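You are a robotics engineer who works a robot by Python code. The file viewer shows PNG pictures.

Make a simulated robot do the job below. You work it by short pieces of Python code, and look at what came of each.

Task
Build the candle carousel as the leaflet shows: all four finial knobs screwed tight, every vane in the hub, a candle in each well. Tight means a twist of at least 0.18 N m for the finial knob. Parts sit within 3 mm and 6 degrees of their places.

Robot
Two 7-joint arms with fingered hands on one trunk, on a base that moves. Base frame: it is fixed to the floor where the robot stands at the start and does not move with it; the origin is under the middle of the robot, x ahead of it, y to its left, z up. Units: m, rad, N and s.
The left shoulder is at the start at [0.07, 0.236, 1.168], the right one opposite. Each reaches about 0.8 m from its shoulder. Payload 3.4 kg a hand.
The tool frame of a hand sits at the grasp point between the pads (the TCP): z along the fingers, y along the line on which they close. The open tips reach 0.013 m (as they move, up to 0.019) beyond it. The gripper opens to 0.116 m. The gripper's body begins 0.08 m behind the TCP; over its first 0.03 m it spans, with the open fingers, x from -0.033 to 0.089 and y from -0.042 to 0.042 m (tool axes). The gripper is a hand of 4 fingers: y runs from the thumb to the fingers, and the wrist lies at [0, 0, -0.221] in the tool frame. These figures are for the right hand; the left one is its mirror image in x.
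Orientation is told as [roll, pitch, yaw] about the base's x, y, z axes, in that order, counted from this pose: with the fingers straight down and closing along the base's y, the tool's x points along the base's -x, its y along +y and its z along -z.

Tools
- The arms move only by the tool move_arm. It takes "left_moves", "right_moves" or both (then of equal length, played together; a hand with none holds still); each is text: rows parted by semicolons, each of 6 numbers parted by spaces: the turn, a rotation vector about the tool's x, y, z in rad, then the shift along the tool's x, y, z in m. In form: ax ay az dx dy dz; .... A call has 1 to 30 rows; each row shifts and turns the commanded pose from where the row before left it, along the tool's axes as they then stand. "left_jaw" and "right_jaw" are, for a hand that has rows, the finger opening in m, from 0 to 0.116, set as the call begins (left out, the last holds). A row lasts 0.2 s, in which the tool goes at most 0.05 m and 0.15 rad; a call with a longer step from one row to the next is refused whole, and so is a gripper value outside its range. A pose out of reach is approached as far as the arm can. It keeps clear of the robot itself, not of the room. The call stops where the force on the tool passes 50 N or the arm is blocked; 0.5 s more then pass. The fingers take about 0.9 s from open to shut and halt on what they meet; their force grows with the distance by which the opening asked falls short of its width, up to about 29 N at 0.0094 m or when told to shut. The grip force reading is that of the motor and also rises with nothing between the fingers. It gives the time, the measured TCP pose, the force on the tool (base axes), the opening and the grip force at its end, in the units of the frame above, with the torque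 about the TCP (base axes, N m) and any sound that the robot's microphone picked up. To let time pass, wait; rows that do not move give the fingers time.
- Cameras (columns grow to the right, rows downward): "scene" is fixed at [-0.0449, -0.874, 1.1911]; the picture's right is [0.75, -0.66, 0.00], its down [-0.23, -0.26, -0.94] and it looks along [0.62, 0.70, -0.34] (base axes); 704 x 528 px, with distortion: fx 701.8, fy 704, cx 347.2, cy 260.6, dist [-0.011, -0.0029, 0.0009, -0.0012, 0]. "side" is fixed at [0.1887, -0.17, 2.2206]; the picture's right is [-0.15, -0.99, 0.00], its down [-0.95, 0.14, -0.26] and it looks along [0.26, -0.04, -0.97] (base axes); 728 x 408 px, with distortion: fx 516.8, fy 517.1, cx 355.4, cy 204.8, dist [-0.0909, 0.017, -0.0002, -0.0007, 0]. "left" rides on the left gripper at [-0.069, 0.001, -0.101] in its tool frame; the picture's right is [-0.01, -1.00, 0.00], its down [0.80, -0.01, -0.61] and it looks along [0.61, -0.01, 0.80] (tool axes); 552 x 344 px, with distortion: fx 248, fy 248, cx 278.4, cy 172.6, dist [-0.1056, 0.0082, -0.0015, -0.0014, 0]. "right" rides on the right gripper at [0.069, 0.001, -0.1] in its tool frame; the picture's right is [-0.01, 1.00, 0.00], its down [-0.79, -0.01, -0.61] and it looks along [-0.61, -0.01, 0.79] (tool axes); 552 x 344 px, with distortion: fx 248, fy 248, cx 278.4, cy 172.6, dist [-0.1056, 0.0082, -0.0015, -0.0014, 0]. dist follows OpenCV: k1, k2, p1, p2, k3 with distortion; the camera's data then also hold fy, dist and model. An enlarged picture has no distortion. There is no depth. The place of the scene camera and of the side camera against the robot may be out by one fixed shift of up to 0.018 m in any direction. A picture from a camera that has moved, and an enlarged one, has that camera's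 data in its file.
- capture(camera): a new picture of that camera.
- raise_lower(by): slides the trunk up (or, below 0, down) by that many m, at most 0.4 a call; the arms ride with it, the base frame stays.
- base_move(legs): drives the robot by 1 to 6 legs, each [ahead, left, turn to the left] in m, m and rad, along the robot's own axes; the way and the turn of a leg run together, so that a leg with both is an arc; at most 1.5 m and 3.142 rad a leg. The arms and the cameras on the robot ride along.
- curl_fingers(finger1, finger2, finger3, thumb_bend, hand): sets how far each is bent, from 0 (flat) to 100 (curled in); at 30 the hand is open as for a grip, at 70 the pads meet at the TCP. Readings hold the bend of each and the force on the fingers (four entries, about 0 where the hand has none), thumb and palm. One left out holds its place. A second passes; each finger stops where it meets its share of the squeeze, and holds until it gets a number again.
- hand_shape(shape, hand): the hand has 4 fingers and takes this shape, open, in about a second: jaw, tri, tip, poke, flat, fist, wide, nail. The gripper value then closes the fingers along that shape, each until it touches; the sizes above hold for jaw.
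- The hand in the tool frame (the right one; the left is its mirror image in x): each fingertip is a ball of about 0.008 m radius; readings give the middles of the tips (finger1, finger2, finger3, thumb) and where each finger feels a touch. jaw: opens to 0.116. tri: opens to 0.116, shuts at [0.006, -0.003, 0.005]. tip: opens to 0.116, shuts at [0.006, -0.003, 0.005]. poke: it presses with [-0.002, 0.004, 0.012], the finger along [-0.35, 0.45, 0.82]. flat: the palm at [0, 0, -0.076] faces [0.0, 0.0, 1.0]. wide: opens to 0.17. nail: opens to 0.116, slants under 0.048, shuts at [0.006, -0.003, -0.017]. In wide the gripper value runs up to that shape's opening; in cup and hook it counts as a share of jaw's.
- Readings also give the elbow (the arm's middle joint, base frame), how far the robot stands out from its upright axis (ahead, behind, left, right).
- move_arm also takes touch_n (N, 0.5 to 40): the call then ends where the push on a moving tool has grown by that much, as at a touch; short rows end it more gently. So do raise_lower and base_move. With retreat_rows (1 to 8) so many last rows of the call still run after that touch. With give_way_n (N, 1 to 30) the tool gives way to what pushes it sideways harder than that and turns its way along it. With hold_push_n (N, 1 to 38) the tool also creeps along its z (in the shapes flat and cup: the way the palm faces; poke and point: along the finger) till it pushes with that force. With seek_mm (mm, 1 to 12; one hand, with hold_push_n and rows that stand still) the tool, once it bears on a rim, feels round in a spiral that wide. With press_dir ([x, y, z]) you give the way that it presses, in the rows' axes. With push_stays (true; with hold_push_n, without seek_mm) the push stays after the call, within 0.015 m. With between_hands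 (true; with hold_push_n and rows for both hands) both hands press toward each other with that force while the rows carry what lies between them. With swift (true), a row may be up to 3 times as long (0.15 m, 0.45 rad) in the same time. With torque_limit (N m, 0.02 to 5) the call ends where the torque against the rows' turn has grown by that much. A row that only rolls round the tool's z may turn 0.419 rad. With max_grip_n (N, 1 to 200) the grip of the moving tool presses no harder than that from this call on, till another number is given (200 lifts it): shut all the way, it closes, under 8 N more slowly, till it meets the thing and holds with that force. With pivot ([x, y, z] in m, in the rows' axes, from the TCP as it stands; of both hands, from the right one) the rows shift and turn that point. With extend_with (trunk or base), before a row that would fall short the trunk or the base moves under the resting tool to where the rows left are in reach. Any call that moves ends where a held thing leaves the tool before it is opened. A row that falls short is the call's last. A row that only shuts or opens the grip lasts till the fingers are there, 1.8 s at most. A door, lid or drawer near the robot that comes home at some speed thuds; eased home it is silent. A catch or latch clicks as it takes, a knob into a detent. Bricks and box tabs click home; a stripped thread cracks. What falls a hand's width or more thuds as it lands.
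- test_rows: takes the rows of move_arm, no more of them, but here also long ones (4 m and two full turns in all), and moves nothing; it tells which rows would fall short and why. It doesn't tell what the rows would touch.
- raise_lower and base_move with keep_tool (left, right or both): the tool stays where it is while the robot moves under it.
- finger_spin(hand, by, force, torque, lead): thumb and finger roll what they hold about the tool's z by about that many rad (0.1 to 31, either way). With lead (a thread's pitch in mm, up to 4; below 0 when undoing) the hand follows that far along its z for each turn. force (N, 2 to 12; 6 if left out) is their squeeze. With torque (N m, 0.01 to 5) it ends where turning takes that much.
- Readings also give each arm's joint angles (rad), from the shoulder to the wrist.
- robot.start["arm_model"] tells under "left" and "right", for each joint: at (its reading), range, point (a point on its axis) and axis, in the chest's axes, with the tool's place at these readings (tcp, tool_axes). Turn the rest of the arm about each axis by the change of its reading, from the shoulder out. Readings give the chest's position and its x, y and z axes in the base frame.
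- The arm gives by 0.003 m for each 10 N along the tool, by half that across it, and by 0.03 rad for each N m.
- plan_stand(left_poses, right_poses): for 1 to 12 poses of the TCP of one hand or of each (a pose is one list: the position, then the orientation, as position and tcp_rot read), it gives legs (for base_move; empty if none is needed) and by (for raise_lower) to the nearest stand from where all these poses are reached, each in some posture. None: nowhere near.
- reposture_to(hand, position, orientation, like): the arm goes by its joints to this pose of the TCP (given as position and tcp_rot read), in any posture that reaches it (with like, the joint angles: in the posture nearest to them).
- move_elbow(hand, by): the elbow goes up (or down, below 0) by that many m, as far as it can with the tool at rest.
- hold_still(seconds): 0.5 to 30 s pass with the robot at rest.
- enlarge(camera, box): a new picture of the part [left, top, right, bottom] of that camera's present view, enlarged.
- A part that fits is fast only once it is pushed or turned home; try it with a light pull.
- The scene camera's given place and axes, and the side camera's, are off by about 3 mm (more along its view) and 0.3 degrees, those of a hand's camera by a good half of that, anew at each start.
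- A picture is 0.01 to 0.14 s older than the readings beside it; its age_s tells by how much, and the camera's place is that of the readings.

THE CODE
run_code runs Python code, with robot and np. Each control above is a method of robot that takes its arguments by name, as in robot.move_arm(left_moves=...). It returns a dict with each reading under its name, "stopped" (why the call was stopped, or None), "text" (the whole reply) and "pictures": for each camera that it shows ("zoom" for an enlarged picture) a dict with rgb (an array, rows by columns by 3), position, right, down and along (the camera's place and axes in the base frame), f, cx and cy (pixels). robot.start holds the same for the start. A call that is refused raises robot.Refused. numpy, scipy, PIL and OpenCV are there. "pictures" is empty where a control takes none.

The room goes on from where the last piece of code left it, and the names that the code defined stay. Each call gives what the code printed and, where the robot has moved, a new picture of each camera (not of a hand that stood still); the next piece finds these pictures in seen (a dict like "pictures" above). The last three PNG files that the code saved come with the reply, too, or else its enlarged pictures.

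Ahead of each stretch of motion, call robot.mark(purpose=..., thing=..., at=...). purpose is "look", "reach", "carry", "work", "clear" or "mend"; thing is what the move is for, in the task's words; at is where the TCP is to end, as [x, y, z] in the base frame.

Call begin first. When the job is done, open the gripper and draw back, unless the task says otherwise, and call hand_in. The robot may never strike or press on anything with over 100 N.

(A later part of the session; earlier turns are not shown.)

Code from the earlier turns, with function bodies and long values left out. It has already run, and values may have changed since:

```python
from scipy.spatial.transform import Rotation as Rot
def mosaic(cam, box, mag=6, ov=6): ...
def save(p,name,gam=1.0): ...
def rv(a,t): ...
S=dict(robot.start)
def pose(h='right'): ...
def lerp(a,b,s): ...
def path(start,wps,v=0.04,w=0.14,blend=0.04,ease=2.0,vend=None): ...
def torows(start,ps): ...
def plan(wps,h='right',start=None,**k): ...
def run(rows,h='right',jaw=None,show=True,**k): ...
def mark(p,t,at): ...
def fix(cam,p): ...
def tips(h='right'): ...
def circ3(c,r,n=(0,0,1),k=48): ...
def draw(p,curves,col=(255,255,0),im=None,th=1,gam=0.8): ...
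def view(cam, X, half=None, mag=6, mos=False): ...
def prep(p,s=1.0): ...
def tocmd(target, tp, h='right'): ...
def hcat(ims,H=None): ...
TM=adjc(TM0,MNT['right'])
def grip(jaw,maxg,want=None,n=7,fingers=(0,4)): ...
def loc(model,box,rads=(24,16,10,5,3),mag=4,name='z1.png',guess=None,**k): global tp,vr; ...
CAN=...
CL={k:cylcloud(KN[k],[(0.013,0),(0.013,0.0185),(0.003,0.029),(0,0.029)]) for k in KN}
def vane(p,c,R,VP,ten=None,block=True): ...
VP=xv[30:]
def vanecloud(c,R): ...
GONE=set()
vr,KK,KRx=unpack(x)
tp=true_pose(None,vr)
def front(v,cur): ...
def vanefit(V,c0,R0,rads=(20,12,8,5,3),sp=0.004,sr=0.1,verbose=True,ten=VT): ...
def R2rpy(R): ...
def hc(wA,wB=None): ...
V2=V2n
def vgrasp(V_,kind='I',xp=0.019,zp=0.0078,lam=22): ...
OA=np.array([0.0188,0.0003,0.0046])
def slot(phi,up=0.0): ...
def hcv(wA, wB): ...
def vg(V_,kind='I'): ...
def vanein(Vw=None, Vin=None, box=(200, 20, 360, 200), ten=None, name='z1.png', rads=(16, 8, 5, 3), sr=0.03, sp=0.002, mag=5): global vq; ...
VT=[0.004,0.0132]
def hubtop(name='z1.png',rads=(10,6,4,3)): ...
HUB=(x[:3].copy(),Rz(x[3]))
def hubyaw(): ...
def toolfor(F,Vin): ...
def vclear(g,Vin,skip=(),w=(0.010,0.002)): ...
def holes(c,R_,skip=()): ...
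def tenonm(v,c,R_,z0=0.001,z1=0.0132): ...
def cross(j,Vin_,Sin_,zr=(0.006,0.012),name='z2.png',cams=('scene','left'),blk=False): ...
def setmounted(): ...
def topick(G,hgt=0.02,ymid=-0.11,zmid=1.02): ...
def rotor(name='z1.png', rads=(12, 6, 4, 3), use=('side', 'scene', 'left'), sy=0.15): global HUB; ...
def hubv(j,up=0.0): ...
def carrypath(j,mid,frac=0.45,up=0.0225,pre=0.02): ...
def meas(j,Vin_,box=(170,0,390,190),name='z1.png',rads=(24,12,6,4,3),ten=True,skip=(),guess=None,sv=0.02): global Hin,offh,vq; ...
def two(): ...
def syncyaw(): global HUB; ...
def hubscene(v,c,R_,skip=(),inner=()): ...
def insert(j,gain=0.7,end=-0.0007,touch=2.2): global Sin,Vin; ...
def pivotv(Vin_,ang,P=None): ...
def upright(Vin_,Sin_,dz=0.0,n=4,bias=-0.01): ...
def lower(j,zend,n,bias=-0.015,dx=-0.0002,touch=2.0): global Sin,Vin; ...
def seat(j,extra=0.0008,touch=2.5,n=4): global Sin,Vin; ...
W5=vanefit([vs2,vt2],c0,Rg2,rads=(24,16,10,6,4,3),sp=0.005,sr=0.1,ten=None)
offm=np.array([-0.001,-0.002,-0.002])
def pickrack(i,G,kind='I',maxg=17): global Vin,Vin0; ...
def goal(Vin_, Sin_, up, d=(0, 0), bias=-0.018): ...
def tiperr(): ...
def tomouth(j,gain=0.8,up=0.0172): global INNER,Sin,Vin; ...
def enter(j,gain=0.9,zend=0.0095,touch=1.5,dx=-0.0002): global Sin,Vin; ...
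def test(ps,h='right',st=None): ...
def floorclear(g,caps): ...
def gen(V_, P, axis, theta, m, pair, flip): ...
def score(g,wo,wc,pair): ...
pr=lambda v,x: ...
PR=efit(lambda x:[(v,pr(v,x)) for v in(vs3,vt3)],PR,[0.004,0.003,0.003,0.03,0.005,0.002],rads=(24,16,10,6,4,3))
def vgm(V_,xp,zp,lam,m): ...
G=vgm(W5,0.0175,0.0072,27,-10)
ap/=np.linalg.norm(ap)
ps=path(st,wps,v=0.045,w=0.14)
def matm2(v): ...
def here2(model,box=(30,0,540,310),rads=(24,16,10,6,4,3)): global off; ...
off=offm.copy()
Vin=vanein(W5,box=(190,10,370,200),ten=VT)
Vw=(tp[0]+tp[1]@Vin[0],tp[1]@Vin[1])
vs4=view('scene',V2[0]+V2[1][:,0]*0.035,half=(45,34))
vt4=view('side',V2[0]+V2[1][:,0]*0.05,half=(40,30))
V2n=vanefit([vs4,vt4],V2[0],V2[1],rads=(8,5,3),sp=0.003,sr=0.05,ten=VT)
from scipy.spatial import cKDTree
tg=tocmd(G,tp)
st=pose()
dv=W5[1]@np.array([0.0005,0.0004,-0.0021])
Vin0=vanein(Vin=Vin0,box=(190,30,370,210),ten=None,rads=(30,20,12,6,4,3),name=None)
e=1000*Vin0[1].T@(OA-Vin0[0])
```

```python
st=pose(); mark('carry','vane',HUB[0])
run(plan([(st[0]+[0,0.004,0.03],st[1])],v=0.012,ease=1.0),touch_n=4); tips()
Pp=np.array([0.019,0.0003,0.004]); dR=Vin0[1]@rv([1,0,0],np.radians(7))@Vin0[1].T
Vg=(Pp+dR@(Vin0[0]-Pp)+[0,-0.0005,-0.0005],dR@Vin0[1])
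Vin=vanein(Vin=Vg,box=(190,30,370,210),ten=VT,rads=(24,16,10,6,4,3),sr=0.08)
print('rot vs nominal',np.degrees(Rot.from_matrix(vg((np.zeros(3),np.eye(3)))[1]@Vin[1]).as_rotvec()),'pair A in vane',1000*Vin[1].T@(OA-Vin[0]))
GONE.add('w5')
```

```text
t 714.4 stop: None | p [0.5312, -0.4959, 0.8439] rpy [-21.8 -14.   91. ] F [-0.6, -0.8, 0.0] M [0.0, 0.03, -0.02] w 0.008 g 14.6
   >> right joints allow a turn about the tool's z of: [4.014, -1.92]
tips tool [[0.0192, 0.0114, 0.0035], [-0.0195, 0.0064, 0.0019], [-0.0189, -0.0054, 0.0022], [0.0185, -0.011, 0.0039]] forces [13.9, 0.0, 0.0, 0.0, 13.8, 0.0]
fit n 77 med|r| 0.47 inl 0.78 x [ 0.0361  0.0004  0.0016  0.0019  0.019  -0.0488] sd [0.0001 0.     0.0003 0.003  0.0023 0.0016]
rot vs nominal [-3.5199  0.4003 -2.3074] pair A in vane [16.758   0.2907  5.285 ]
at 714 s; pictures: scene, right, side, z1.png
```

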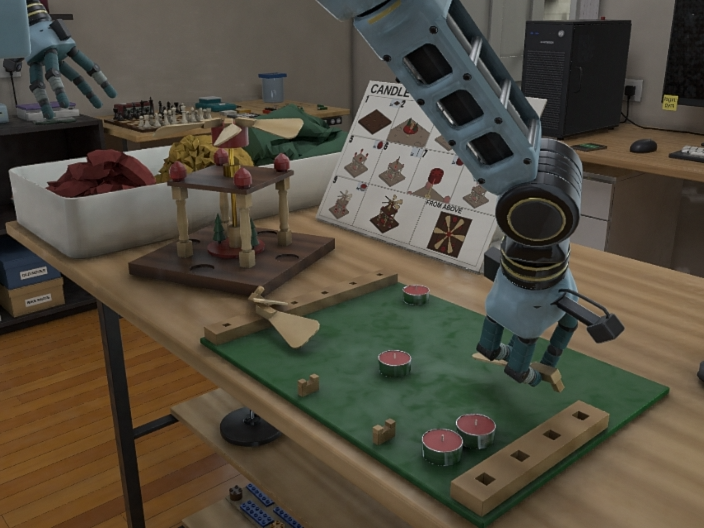

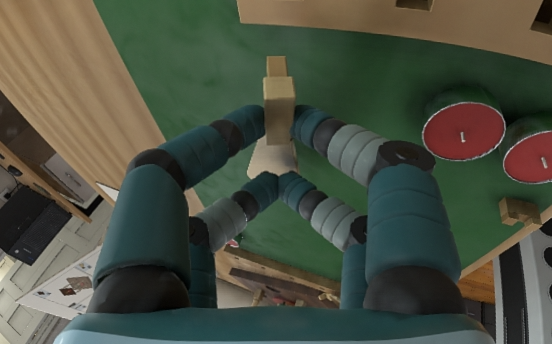

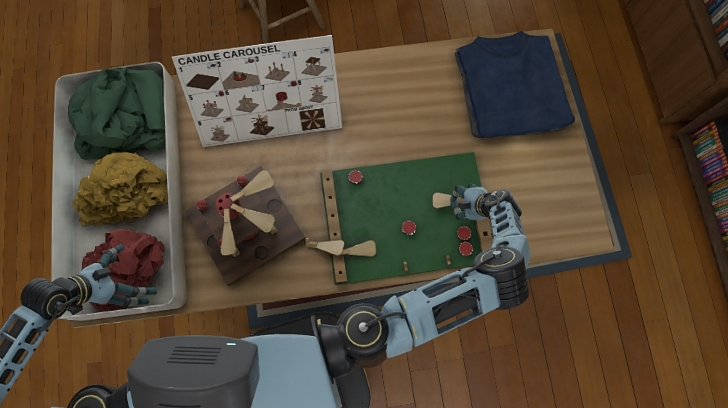

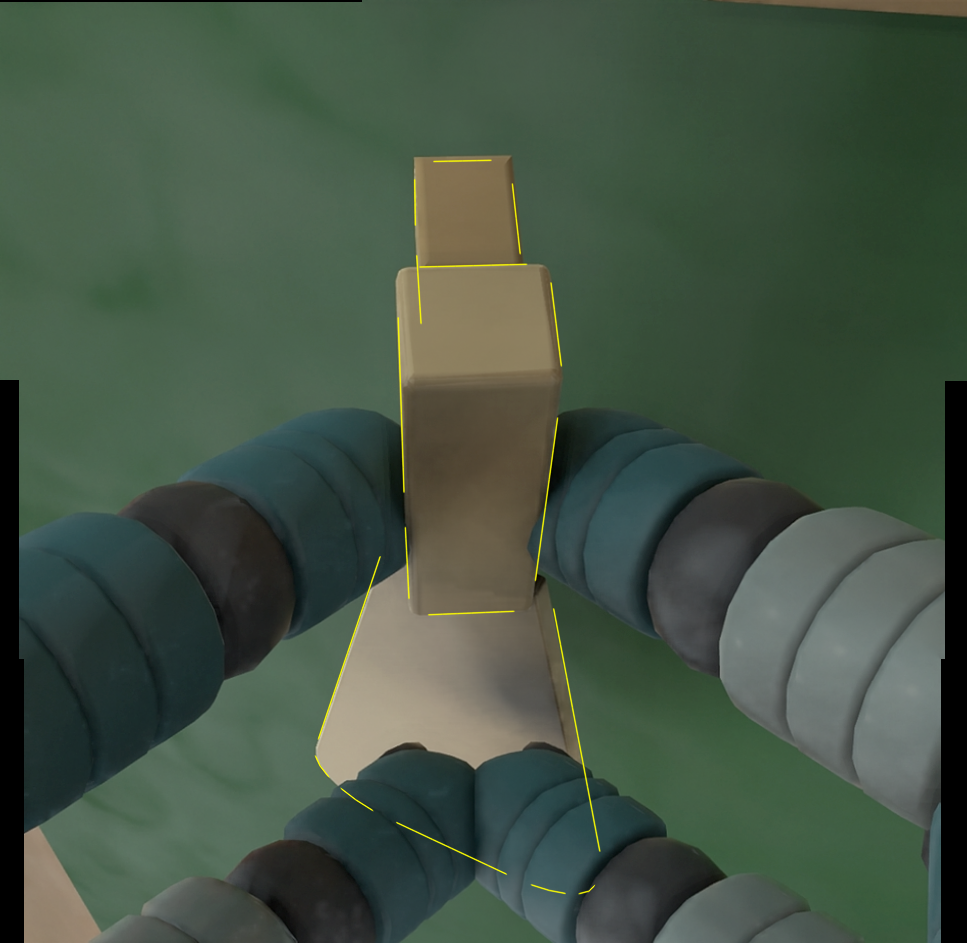

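```python
here2(lambda v:front(v,pr(v,PR)+[circ3(CAN[k]+[0,0,0.0155],0.0188,k=24) for k in CAN if k not in GONE]),rads=(16,10,6,4,3))
vs=view('scene',tp[0],half=(60,45)); prep(vs)
dR=Vin[1]@rv([1,0,0],np.radians(-2.5))@Vin[1].T; Vg=(Pp+dR@(Vin[0]-Pp),dR@Vin[1])
Vin=vanein(Vin=Vg,box=(190,30,370,210),ten=VT,rads=(8,5,3),sr=0.08)
print('rot vs nominal',np.degrees(Rot.from_matrix(vg((np.zeros(3),np.eye(3)))[1]@Vin[1]).as_rotvec()),'pair A in vane',1000*Vin[1].T@(OA-Vin[0]))
save(draw(vs,vane(vs,tp[0]+tp[1]@Vin[0],tp[1]@Vin[1],VP,VT)),'z2.png')
j=0; offh=np.array([-0.001,0.0,-0.001]); st=pose()
ps=carrypath(j,[0.63,-0.14,1.09],pre=0.024,frac=0.7)
for p_ in ps: print(np.round(p_[0],3),np.round(np.degrees(R2rpy(p_[1]))),vclear(p_,Vin))
print(len(ps),test(ps+[toolfor(hubv(j,-0.001),Vin)]), vclear(toolfor(hubv(j,0),Vin),Vin))
```

```text
fit n 77 med|r| 0.47 inl 0.86 x [-0.0006  0.0016  0.0008 -0.0072  0.0002  0.0002] sd [0.0004 0.0001 0.0002 0.0012 0.0019 0.0012]
true-read [-1.4816 -0.2203 -1.2521]
fit n 77 med|r| 0.47 inl 0.82 x [ 0.0361  0.0004  0.0016 -0.0392 -0.0029  0.0202] sd [0.0001 0.     0.0003 0.003  0.0022 0.0016]
rot vs nominal [-3.4897  0.3369 -2.3087] pair A in vane [16.7471  0.2929  5.2872]
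[ 0.531 -0.496  0.857] [-22. -14.  91.] ([('prack', 41.9), ('cC', 53.3)], [('prack', 30.4), ('cC', 75.8)])
[ 0.534 -0.486  0.879] [-22. -15.  89.] ([('prack', 66.3), ('cC', 73.9)], [('prack', 54.6), ('cA', 84.4)])
[ 0.543 -0.454  0.9  ] [-21. -16.  84.] ([('cC', 98.5), ('prack', 103.0)], [('prack', 86.9), ('cA', 94.4)])
[ 0.552 -0.421  0.919] [-20. -18.  78.] ([('cA', 121.2), ('cC', 129.4)], [('cA', 114.0), ('prack', 122.7)])
[ 0.561 -0.389  0.939] [-19. -20.  73.] ([('cA', 126.6), ('cC', 164.6)], [('cA', 133.5), ('cD', 151.8)])
[ 0.57  -0.356  0.959] [-18. -21.  67.] ([('cA', 141.5), ('v1', 185.3)], [('cA', 141.9), ('cD', 151.9)])
[ 0.579 -0.324  0.978] [-17. -23.  61.] ([('cA', 162.9), ('v1', 186.0)], [('cA', 157.0), ('cD', 161.0)])
[ 0.588 -0.291  0.998] [-15. -24.  55.] ([('cA', 189.3), ('cD', 192.9)], [('cD', 173.1), ('cA', 178.5)])
[ 0.597 -0.259  1.018] [-13. -25.  49.] ([('cD', 201.0), ('m5', 206.2)], [('cD', 190.1), ('m5', 193.6)])
[ 0.606 -0.227  1.037] [-12. -26.  43.] ([('m5', 176.6), ('m4', 190.9)], [('m5', 169.4), ('cD', 209.4)])
[ 0.615 -0.194  1.057] [-10. -27.  37.] ([('m5', 151.6), ('m4', 171.6)], [('m5', 149.4), ('m4', 203.9)])
[ 0.623 -0.16   1.074] [ -8. -28.  31.] ([('m5', 132.0), ('m4', 146.9)], [('m5', 130.8), ('m4', 187.5)])
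[ 0.627 -0.123  1.084] [ -6. -28.  24.] ([('m5', 110.1), ('m4', 123.0)], [('m5', 111.5), ('m4', 155.7)])
[ 0.626 -0.084  1.087] [ -4. -28.  19.] ([('m5', 80.0), ('m4', 101.1)], [('m5', 86.9), ('m4', 122.0)])
[ 0.624 -0.045  1.084] [ -2. -28.  13.] ([('m5', 51.8), ('m4', 86.8)], [('m5', 55.7), ('m4', 91.1)])
[ 0.621 -0.006  1.082] [  0. -28.   8.] ([('m5', 38.0), ('m4', 78.8)], [('m5', 37.6), ('m4', 70.5)])
[0.619 0.033 1.08 ] [  2. -28.   3.] ([('m5', 32.8), ('hubup', 62.0)], [('m5', 27.9), ('m4', 54.1)])
[0.616 0.071 1.076] [  3. -27.  -2.] ([('m5', 30.0), ('hubup', 45.3)], [('m5', 21.1), ('m4', 32.5)])
[0.615 0.093 1.063] [  4. -27.  -3.] ([('m5', 21.8), ('hubup', 30.9)], [('m5', 8.4), ('hubup', 19.5)])
[0.614 0.101 1.053] [  4. -27.  -3.] ([('m5', 16.4), ('hubup', 20.5)], [('m5', 6.4), ('hubup', 9.6)])
20 every row is in reach
right fingertips at the last pose, as now bent (base frame): [[0.598, 0.114, 1.017], [0.631, 0.107, 1.036], [0.631, 0.096, 1.035], [0.598, 0.092, 1.016]] ([('m5', -1.3), ('hubup', 0.6)], [('hubup', 0.4), ('m5', 3.2)])
at 714 s; pictures: scene, side, z1.png, z2.png
```

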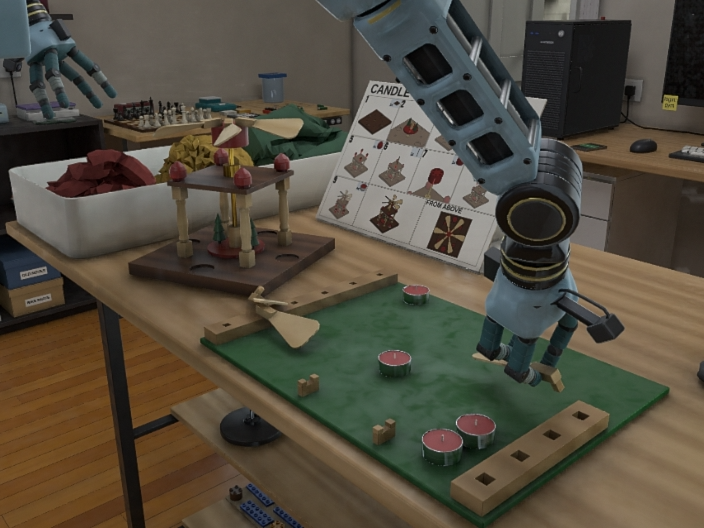

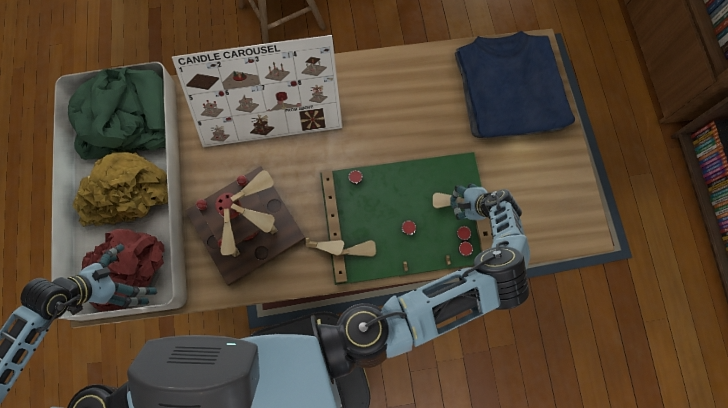

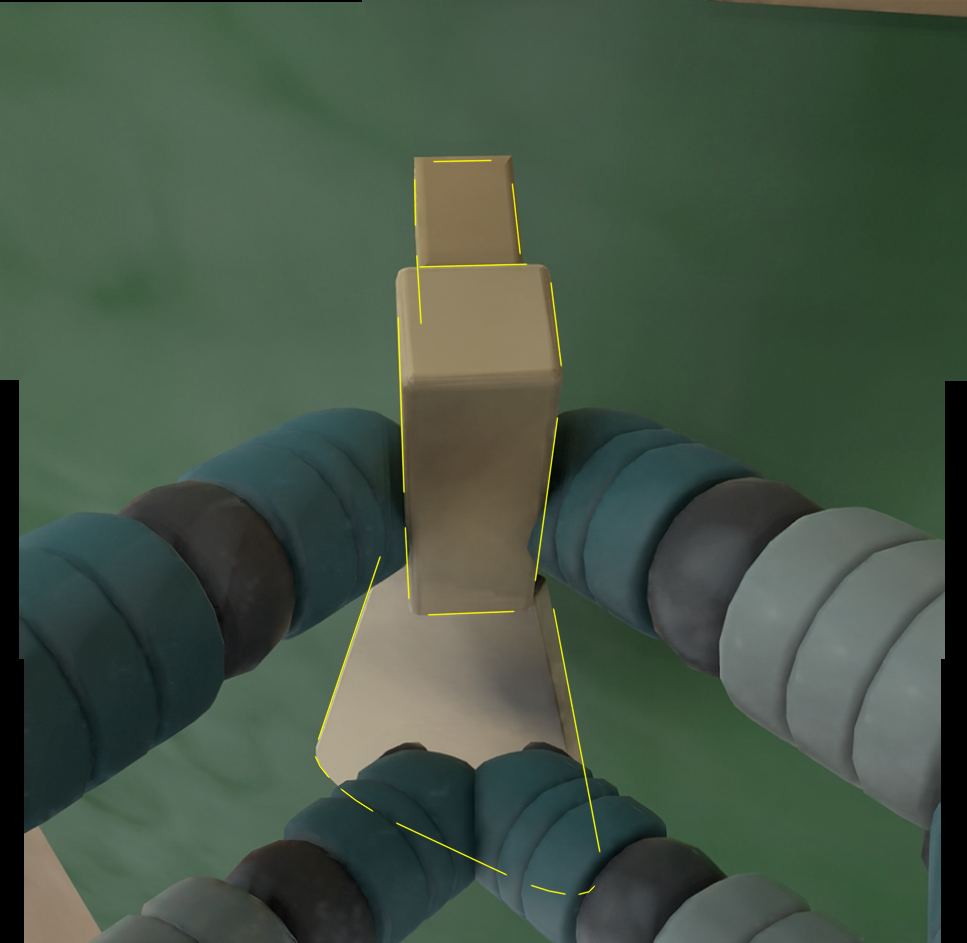

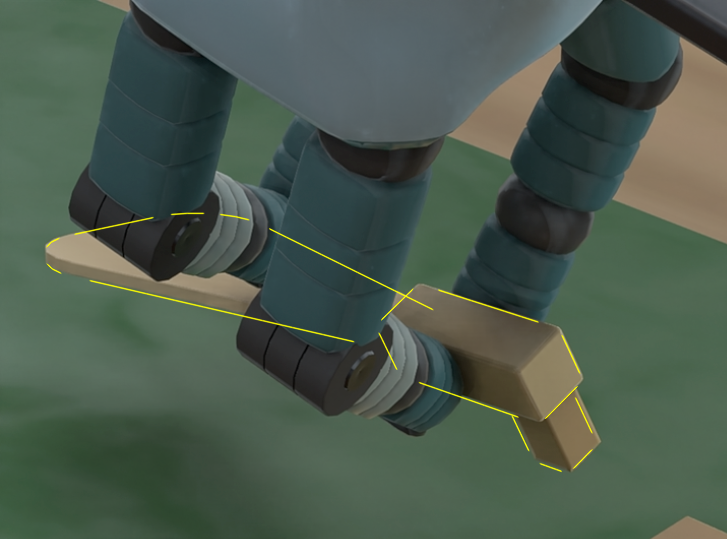

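```python
def detail(g,caps,cloud,frame):
    out=[]
    for k,(a,b,r) in enumerate(caps):
        Q=(cloud-g[0])@g[1]; d=b-a; t=np.clip((Q-a)@d/(d@d),0,1); D=np.linalg.norm(Q-a-t[:,None]*d,axis=1)-r; i=D.argmin()
        out.append((round(1000*D[i],1),k,round(t[i],2),np.round(1000*frame[1].T@(cloud[i]-frame[0]),1).tolist()))
    return sorted(out)[:3]
for jj,nb in((0,5),(2,3)):
    g=toolfor(hubv(jj,0),Vin)
    for w in(0.006,0.010,0.016,0.020): print(jj,w,detail(g,hc(w,0.0),CL[f'm{nb}'],hubv(nb)))
g=vgrasp(hubv(3),'I',0.021,0.0067,29); print('v0 case',detail(g,hc(0.006,0),CL['m4'],hubv(4)),detail(g,hc(0.019),CL['m4'],hubv(4)))
g=toolfor(hubv(1,0),Vin); print(vclear(g,Vin))
```

```text
0 0.006 [(np.float64(-0.8), 1, np.float64(1.0), [17.5, 6.0, 12.0]), (np.float64(0.0), 2, np.float64(0.03), [17.5, 6.0, 12.0]), (np.float64(9.1), 0, np.float64(1.0), [27.3, -2.0, 12.0])]
0 0.01 [(np.float64(-1.3), 1, np.float64(1.0), [20.7, 6.0, 12.0]), (np.float64(-0.5), 2, np.float64(0.03), [20.7, 6.0, 12.0]), (np.float64(9.5), 0, np.float64(1.0), [27.3, -2.0, 12.0])]
0 0.016 [(np.float64(-1.9), 1, np.float64(1.0), [20.7, 6.0, 12.0]), (np.float64(-1.5), 2, np.float64(0.12), [20.7, 6.0, 12.0]), (np.float64(10.2), 0, np.float64(1.0), [27.3, -6.0, 12.0])]
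0 0.02 [(np.float64(-2.3), 1, np.float64(1.0), [24.0, 6.0, 12.0]), (np.float64(-2.0), 2, np.float64(0.18), [20.7, 6.0, 12.0]), (np.float64(10.7), 0, np.float64(1.0), [27.3, -6.0, 12.0])]
2 0.006 [(np.float64(1.4), 4, np.float64(1.0), [14.2, -6.0, 12.0]), (np.float64(1.5), 5, np.float64(0.17), [14.2, -6.0, 12.0]), (np.float64(14.0), 3, np.float64(1.0), [24.0, 2.0, 12.0])]
2 0.01 [(np.float64(0.9), 5, np.float64(0.23), [14.2, -6.0, 12.0]), (np.float64(1.2), 4, np.float64(1.0), [17.5, -6.0, 12.0]), (np.float64(14.4), 3, np.float64(1.0), [24.0, 2.0, 12.0])]
2 0.016 [(np.float64(-0.0), 5, np.float64(0.28), [17.5, -6.0, 12.0]), (np.float64(1.1), 4, np.float64(1.0), [17.5, -6.0, 12.0]), (np.float64(15.1), 3, np.float64(1.0), [24.0, 6.0, 12.0])]
2 0.02 [(np.float64(-0.6), 5, np.float64(0.33), [17.5, -6.0, 12.0]), (np.float64(1.1), 4, np.float64(1.0), [20.7, -6.0, 12.0]), (np.float64(15.5), 3, np.float64(1.0), [27.3, 6.0, 12.0])]
v0 case [(np.float64(3.4), 4, np.float64(1.0), [17.5, -6.0, 12.0]), (np.float64(4.2), 5, np.float64(0.03), [17.5, -6.0, 12.0]), (np.float64(12.6), 3, np.float64(1.0), [27.3, -2.0, 12.0])] [(np.float64(1.9), 4, np.float64(1.0), [24.0, -6.0, 12.0]), (np.float64(2.3), 5, np.float64(0.17), [20.7, -6.0, 12.0]), (np.float64(13.9), 3, np.float64(1.0), [27.3, 2.0, 12.0])]
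([('hubup', 0.2), ('m3', 22.5)], [('hubup', 0.4), ('shaftup', 10.7)])
at 714 s; pictures: none, as the robot has not moved
```

```python
j=1
T1=toolfor(hubv(j,0.0225),Vin); T1=(T1[0]-offh,T1[1])
wps=[(st[0]+[0,0,0.03],st[1],0.02),(np.array([0.60,-0.12,1.095]),lerp(st,T1,0.7)[1],0.08),(T1[0]+[0.008,-0.018,0.03],T1[1],0.025),T1]
ps=path(st,wps,v=0.042,w=0.12)
cl=[vclear(p_,Vin) for p_ in ps]; print([(c[0][0][1],c[1][0][1]) for c in cl])
t=test(ps+[toolfor(hubv(j,-0.001),Vin)]); print(t[:200])
if min(c[1][0][1] for c in cl[:-2])>14 and 'every row' in t:
    mark('carry','vane',toolfor(hubv(j),Vin)[0])
    run(torows(st,ps)); tips()
    INNER=[]; Vin,Sin=meas(j,Vin,rads=(30,20,12,6,4,3)); syncyaw(); cross(j,Vin,Sin)
```

```text
[(42.6, 31.2), (68.6, 56.7), (100.8, 89.6), (119.9, 109.0), (127.4, 133.2), (144.4, 144.6), (167.7, 160.7), (195.0, 176.8), (198.2, 156.0), (166.1, 123.3), (137.5, 95.4), (111.0, 72.1), (88.0, 53.3), (69.3, 43.4), (52.0, 38.8), (40.8, 41.2), (39.5, 30.9), (41.0, 26.5), (30.9, 16.5), (20.0, 9.6)]
every row is in reach
right fingertips at the last pose, as now bent (base frame): [[0.574, 0.141, 1.017], [0.596, 0.165, 1.036], [0.606, 0.16, 1.035], [0.592, 0.129, 1.016]]
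t 719.7 stop: None | p [0.5924, 0.1477, 1.053] rpy [  3.7 -27.2  56.5] F [0.7, -0.4, -0.5] M [-0.01, -0.01, -0.01] w 0.0083 g 14.8
   >> right joints allow a turn about the tool's z of: [1.047, -5.061]
tips tool [[0.0192, 0.0114, 0.0035], [-0.0195, 0.0064, 0.0019], [-0.0189, -0.0054, 0.0022], [0.0185, -0.011, 0.0039]] forces [13.6, 0.0, 0.0, 0.0, 13.6, 0.0]
fit n 86 med|r| 0.91 inl 0.66 x [ 0.0656 -0.0003  0.0116  0.0072  0.0042  0.001 ] sd [0.0001 0.0001 0.0002 0.0052 0.0054 0.0046]
tenon tip in slot [2.85 0.43 8.32] origin [ 2.73  0.25 21.82] rot [ 0.74 -0.49  0.66] | in-hand change [ 0.2  -0.14  0.41] [ 1.34 -0.92  0.84] offh [ 0.4  1.2 -1.3]
hub yaw -3.93
scene dir in slot [ 0.03 -1.  ] tip lateral -0.57 (hand cam says -0.33 ) hub shift [-0.43  0.04]
left dir in slot [-0.92  0.4 ] tip lateral -1.55 (hand cam says -2.44 ) hub shift [0.7  0.58]
at 720 s; pictures: scene, right, side, z1.png, z2.png
```

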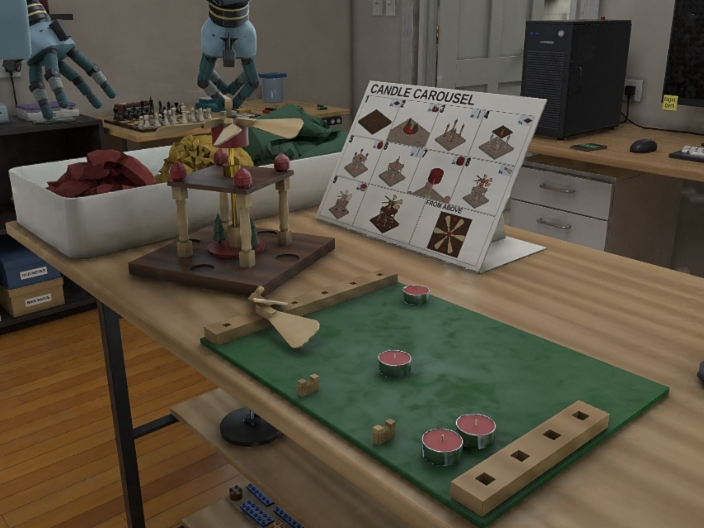

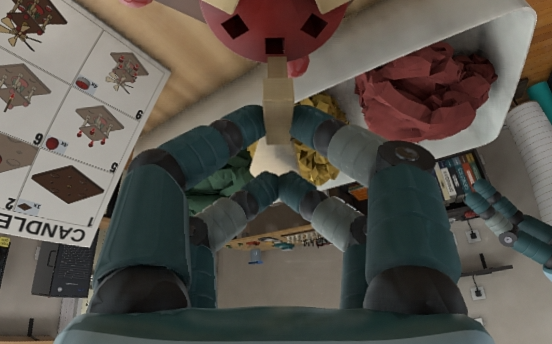

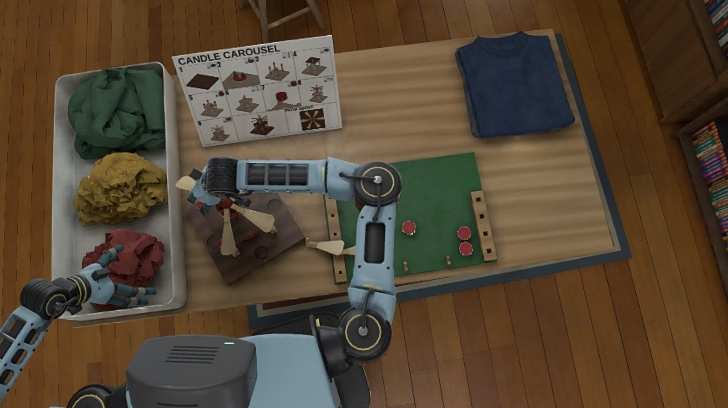

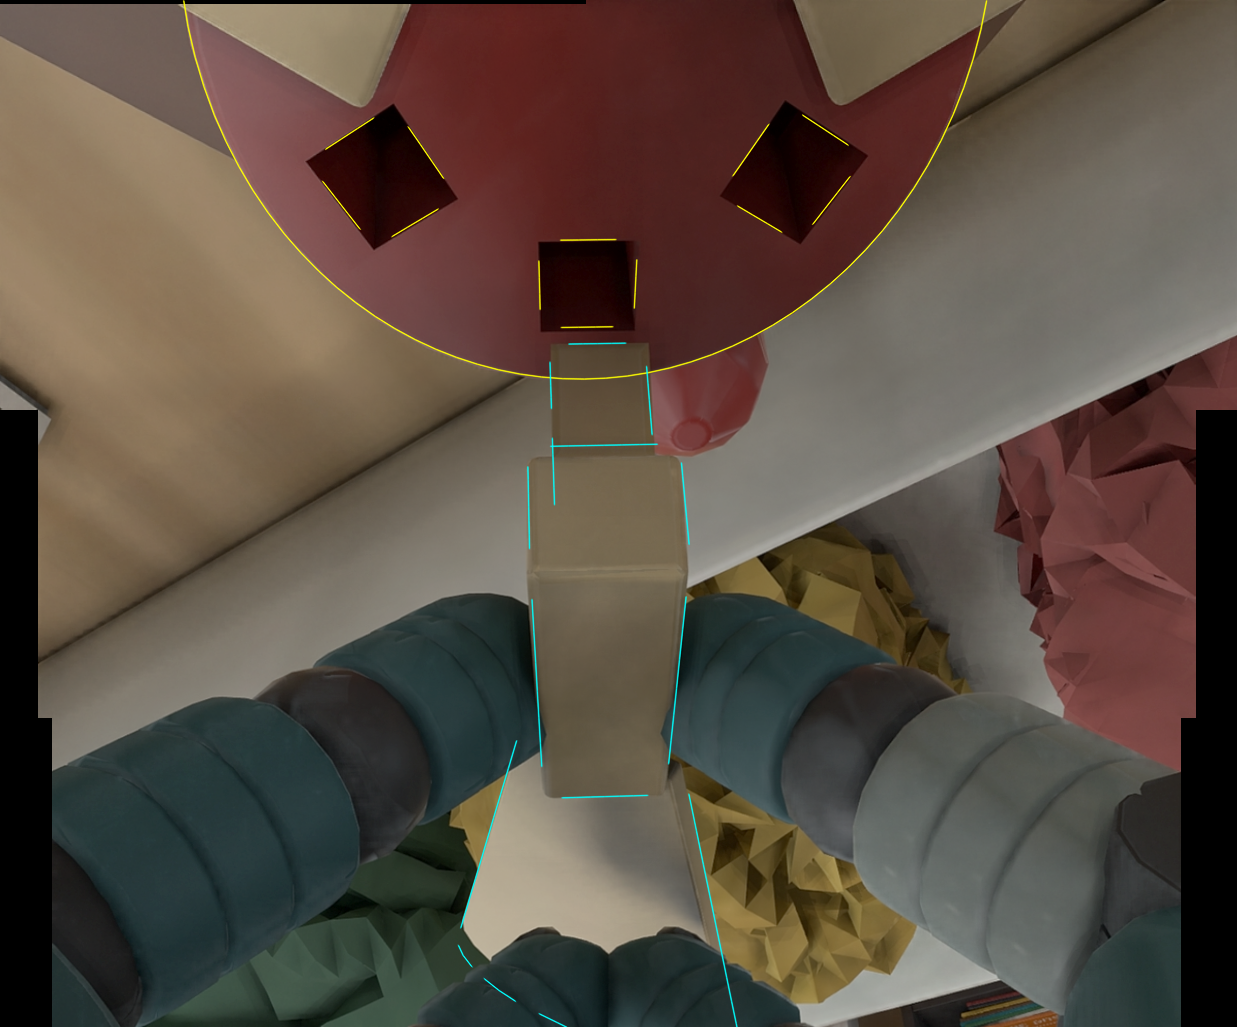

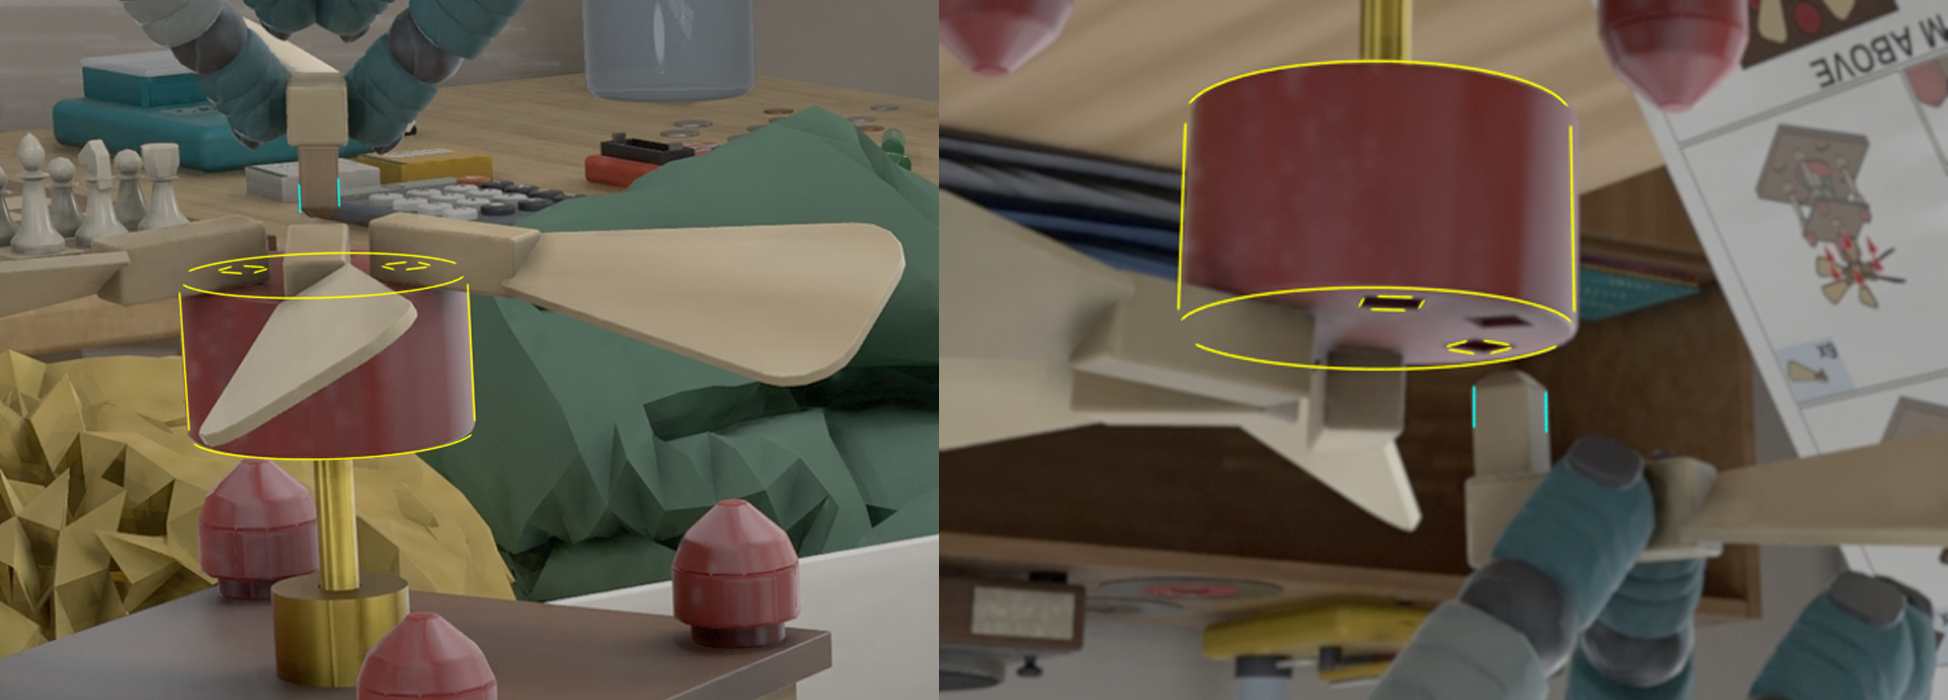

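```python
VT=[0.004,0.0137]
Vg=pivotv(Vin,np.radians(2.0))
Vin=vanein(Vin=Vg,box=(190,20,370,200),ten=VT,rads=(14,10,6,4,3),sr=0.05,sp=0.001,name=None)
Vin,Sin=meas(j,Vin,rads=(12,6,4,3)); cross(j,Vin,Sin,name=None)
```

```text
fit n 76 med|r| 0.56 inl 0.88 x [ 0.0358  0.0003  0.0014 -0.0202  0.0049  0.0044] sd [0.0001 0.     0.0002 0.003  0.0021 0.0018]
fit n 87 med|r| 0.86 inl 0.64 x [ 0.0656 -0.0003  0.0115  0.0067  0.0038 -0.0004] sd [0.0001 0.0001 0.0002 0.0048 0.0053 0.0044]
tenon tip in slot [2.59 0.72 8.98] origin [ 3.    0.28 22.47] rot [1.9  1.72 1.02] | in-hand change [-0.02  0.    0.1 ] [-0.   -0.08 -0.  ] offh [ 0.4  1.3 -1.4]
scene dir in slot [ 0.03 -1.  ] tip lateral -0.67 (hand cam says -0.63 ) hub shift [-0.42  0.08]
left dir in slot [-0.92  0.4 ] tip lateral -1.46 (hand cam says -2.08 ) hub shift [0.7  0.58]
at 720 s; pictures: z1.png
```

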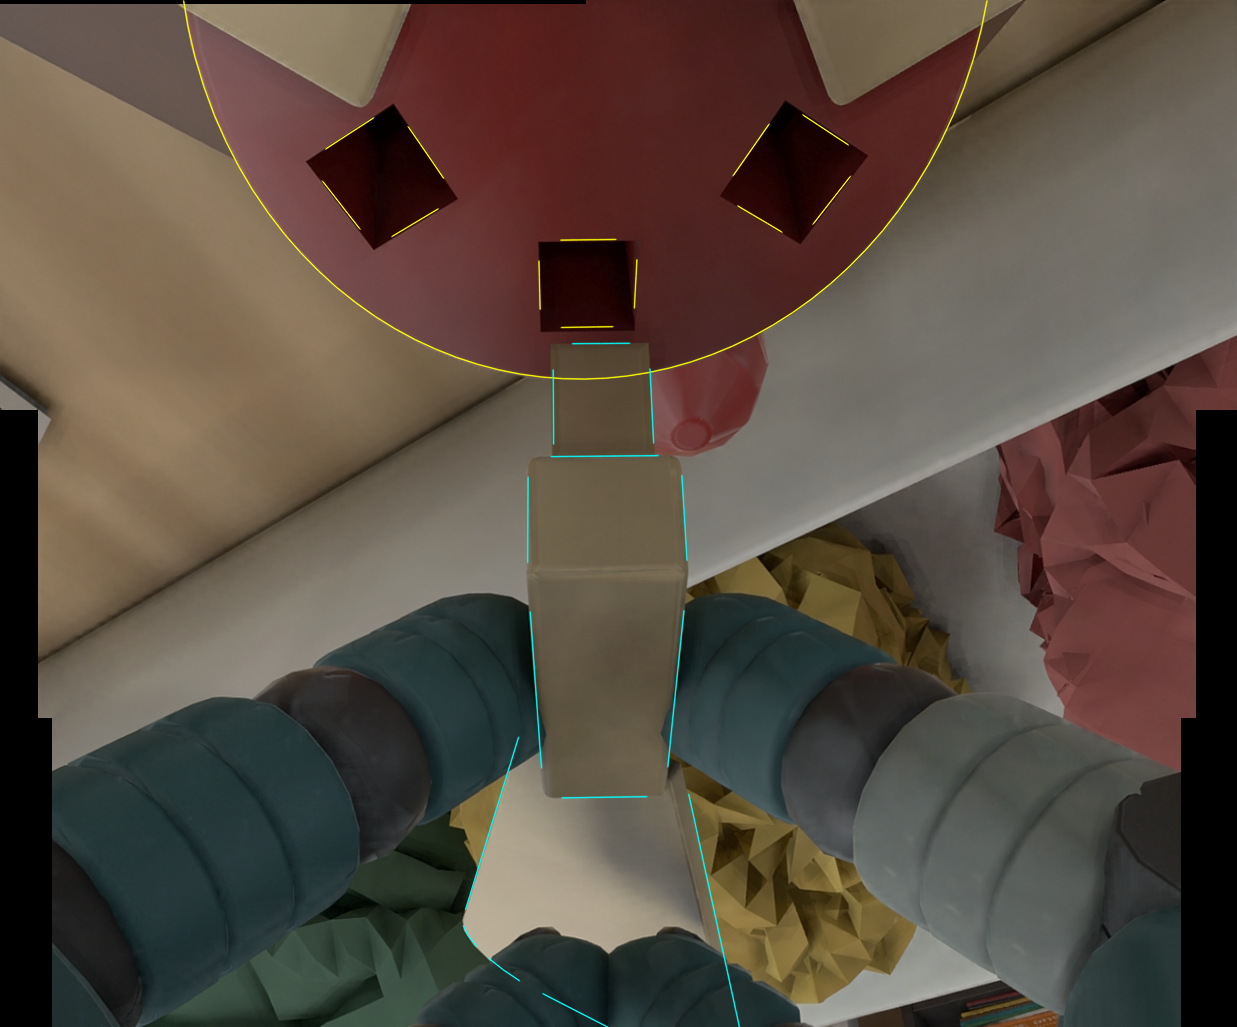

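```python
tomouth(j,gain=0.8)
```

```text
t 721.1 stop: None | p [0.5918, 0.1439, 1.0505] rpy [  1.8 -30.1  56.6] F [0.5, 0.0, -0.8] M [0.0, -0.03, 0.0] w 0.0083 g 15.3
   >> right joints allow a turn about the tool's z of: [1.571, -5.061]
fit n 72 med|r| 0.46 inl 0.89 x [0.0608 0.001  0.0082 0.0083 0.0062 0.0039] sd [0.0001 0.0001 0.0002 0.0043 0.0046 0.0047]
tenon tip in slot [-0.35 -0.65  4.77] origin [-0.63 -0.68 18.27] rot [ 0.13 -1.2  -0.01] | in-hand change [ 0.02 -0.   -0.06] [0.1  0.01 0.04] offh [-0.8  0.9 -1.6]
scene dir in slot [ 0.03 -1.  ] tip lateral 0.61 (hand cam says 0.64 ) hub shift [-0.43  0.02]
left dir in slot [-0.92  0.4 ] tip lateral 0.1 (hand cam says 0.06 ) hub shift [0.54 0.53]
at 721 s; pictures: scene, right, side, z1.png, z2.png
```

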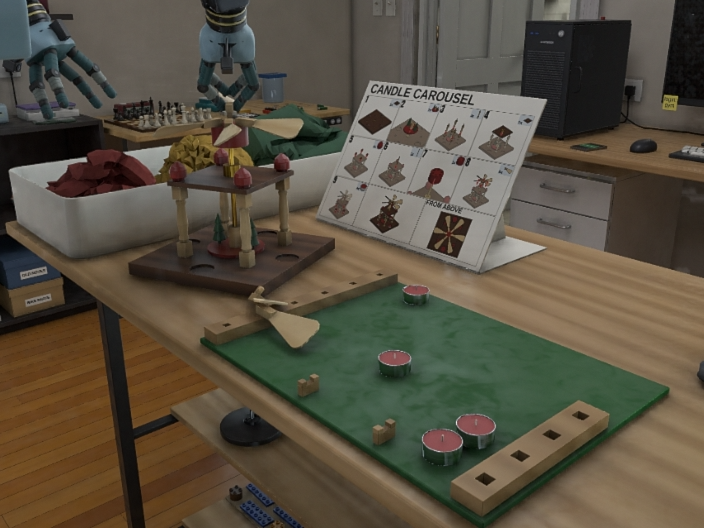

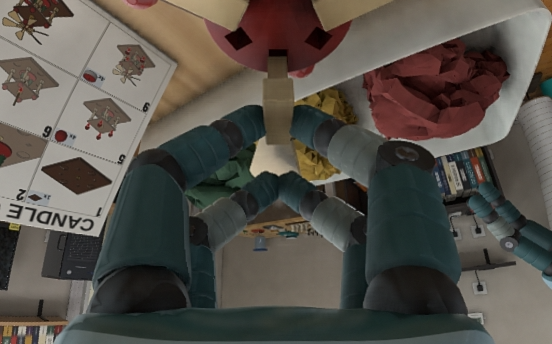

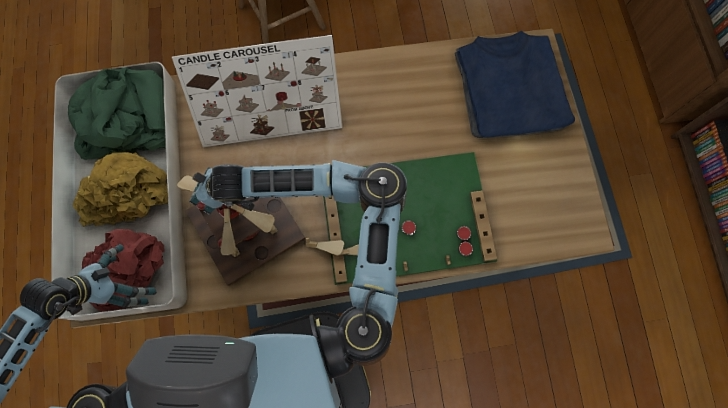

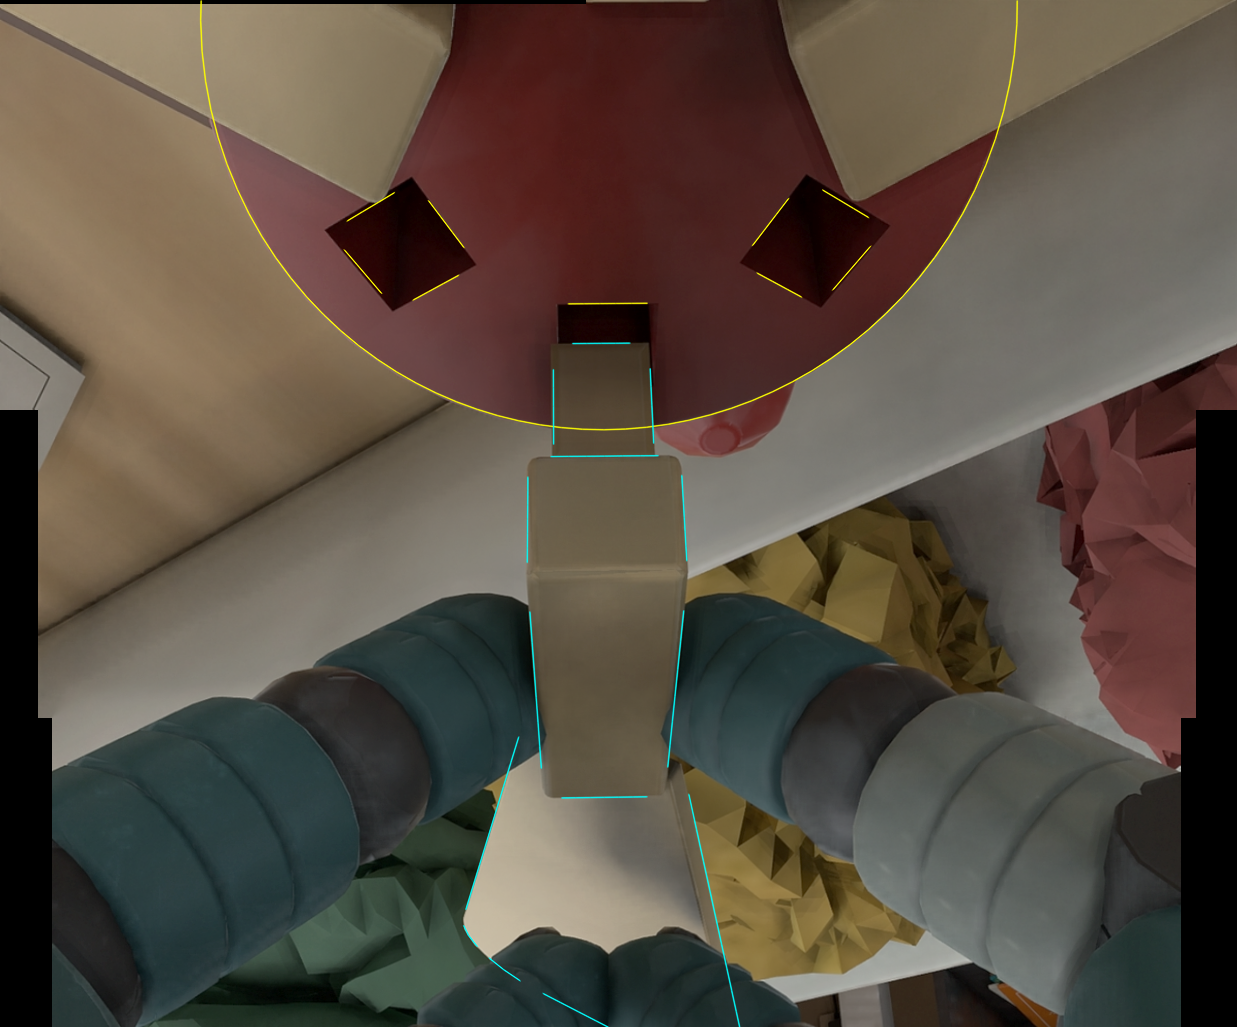

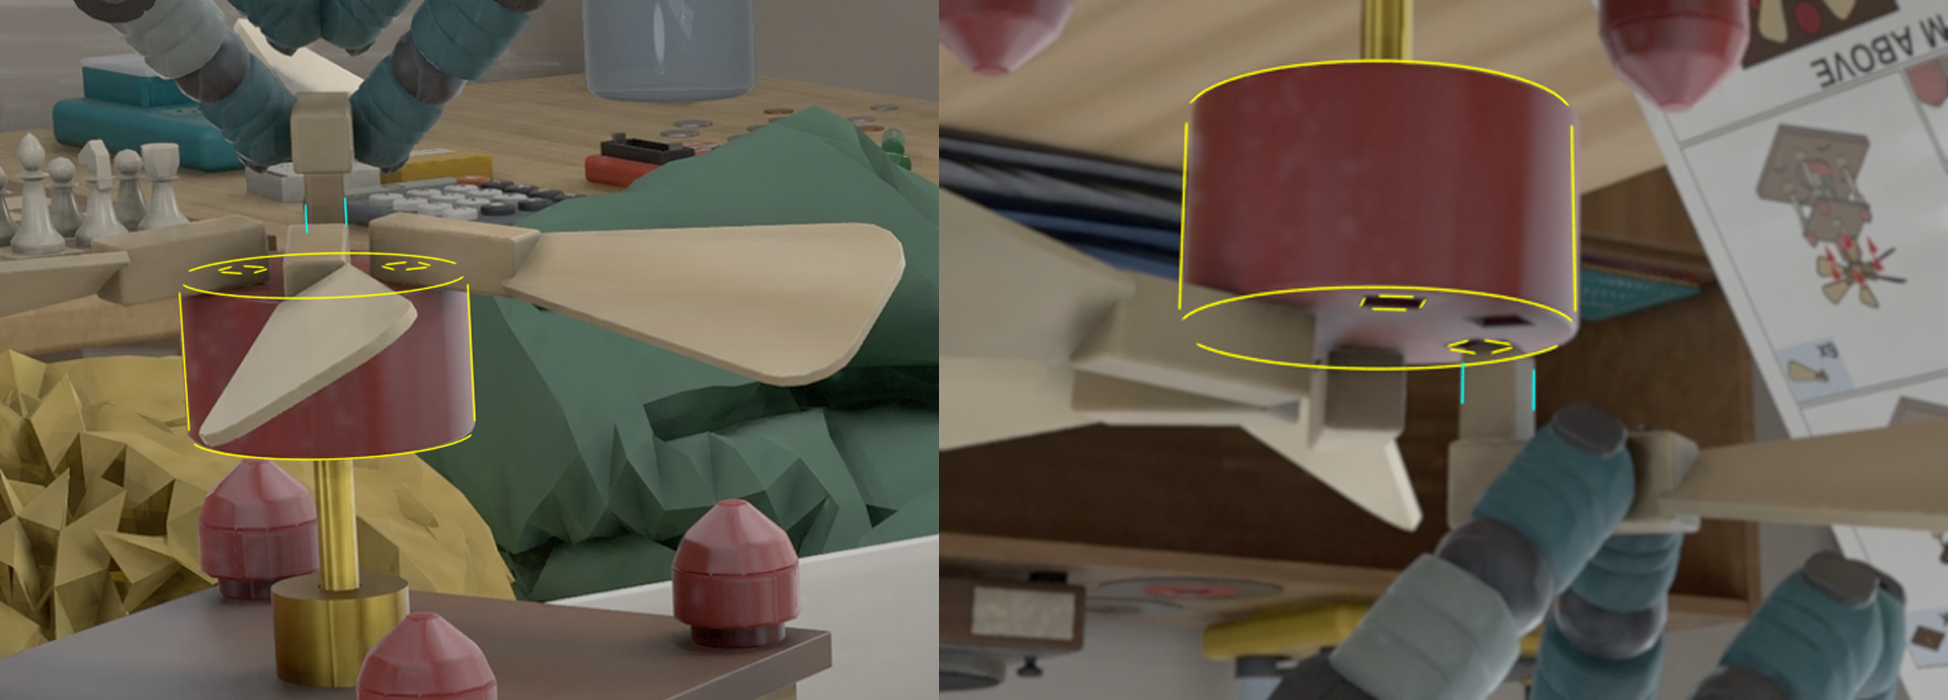

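```python
def enter_seat(j,**k):
    r=enter(j,**k); e=tiperr(); rot=np.degrees(Rot.from_matrix(Sin[1].T@Vin[1]).as_rotvec())
    if not r['stopped'] and e[2]<-0.0025 and abs(rot[1])<2.5: seat(j,extra=0.0009,n=5); return True
    return False
print(enter_seat(j,dx=-0.0001))
```

```text
t 723.0 stop: stopped in row 6 (right hand): the force on the tool changed by as much as was asked; the commanded pose now lies on the row's line, as far along as the tool got | p [0.5898, 0.1451, 1.0439] rpy [  1.7 -30.   56.6] F [-0.1, 0.7, 1.6] M [-0.01, -0.02, 0.02] w 0.0083 g 15.0
   >> right joints allow a turn about the tool's z of: [1.571, -5.061] / stopped in row 6 (right hand): the force on the tool changed by as much as was asked; the commanded pose now lies on the row's line, as far along as the tool got
tips tool [[0.0192, 0.0114, 0.0035], [-0.0195, 0.0064, 0.0019], [-0.0189, -0.0054, 0.0022], [0.0185, -0.011, 0.0039]] forces [13.7, 0.1, 0.0, 0.0, 13.7, 0.0]
fit n 68 med|r| 0.46 inl 0.82 x [ 0.0586 -0.0002  0.003  -0.0011  0.0091  0.0134] sd [0.0001 0.0001 0.0002 0.0041 0.0044 0.0047]
tenon tip in slot [ 0.14  0.42 -0.34] origin [ 0.07  0.41 13.16] rot [ 0.06 -0.27 -0.45] | in-hand change [-0.32 -0.03 -0.16] [-0.09  1.37  0.16] offh [ 0.4  1.  -0.6]
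False
at 723 s; pictures: scene, right, side, z1.png, z2.png
```

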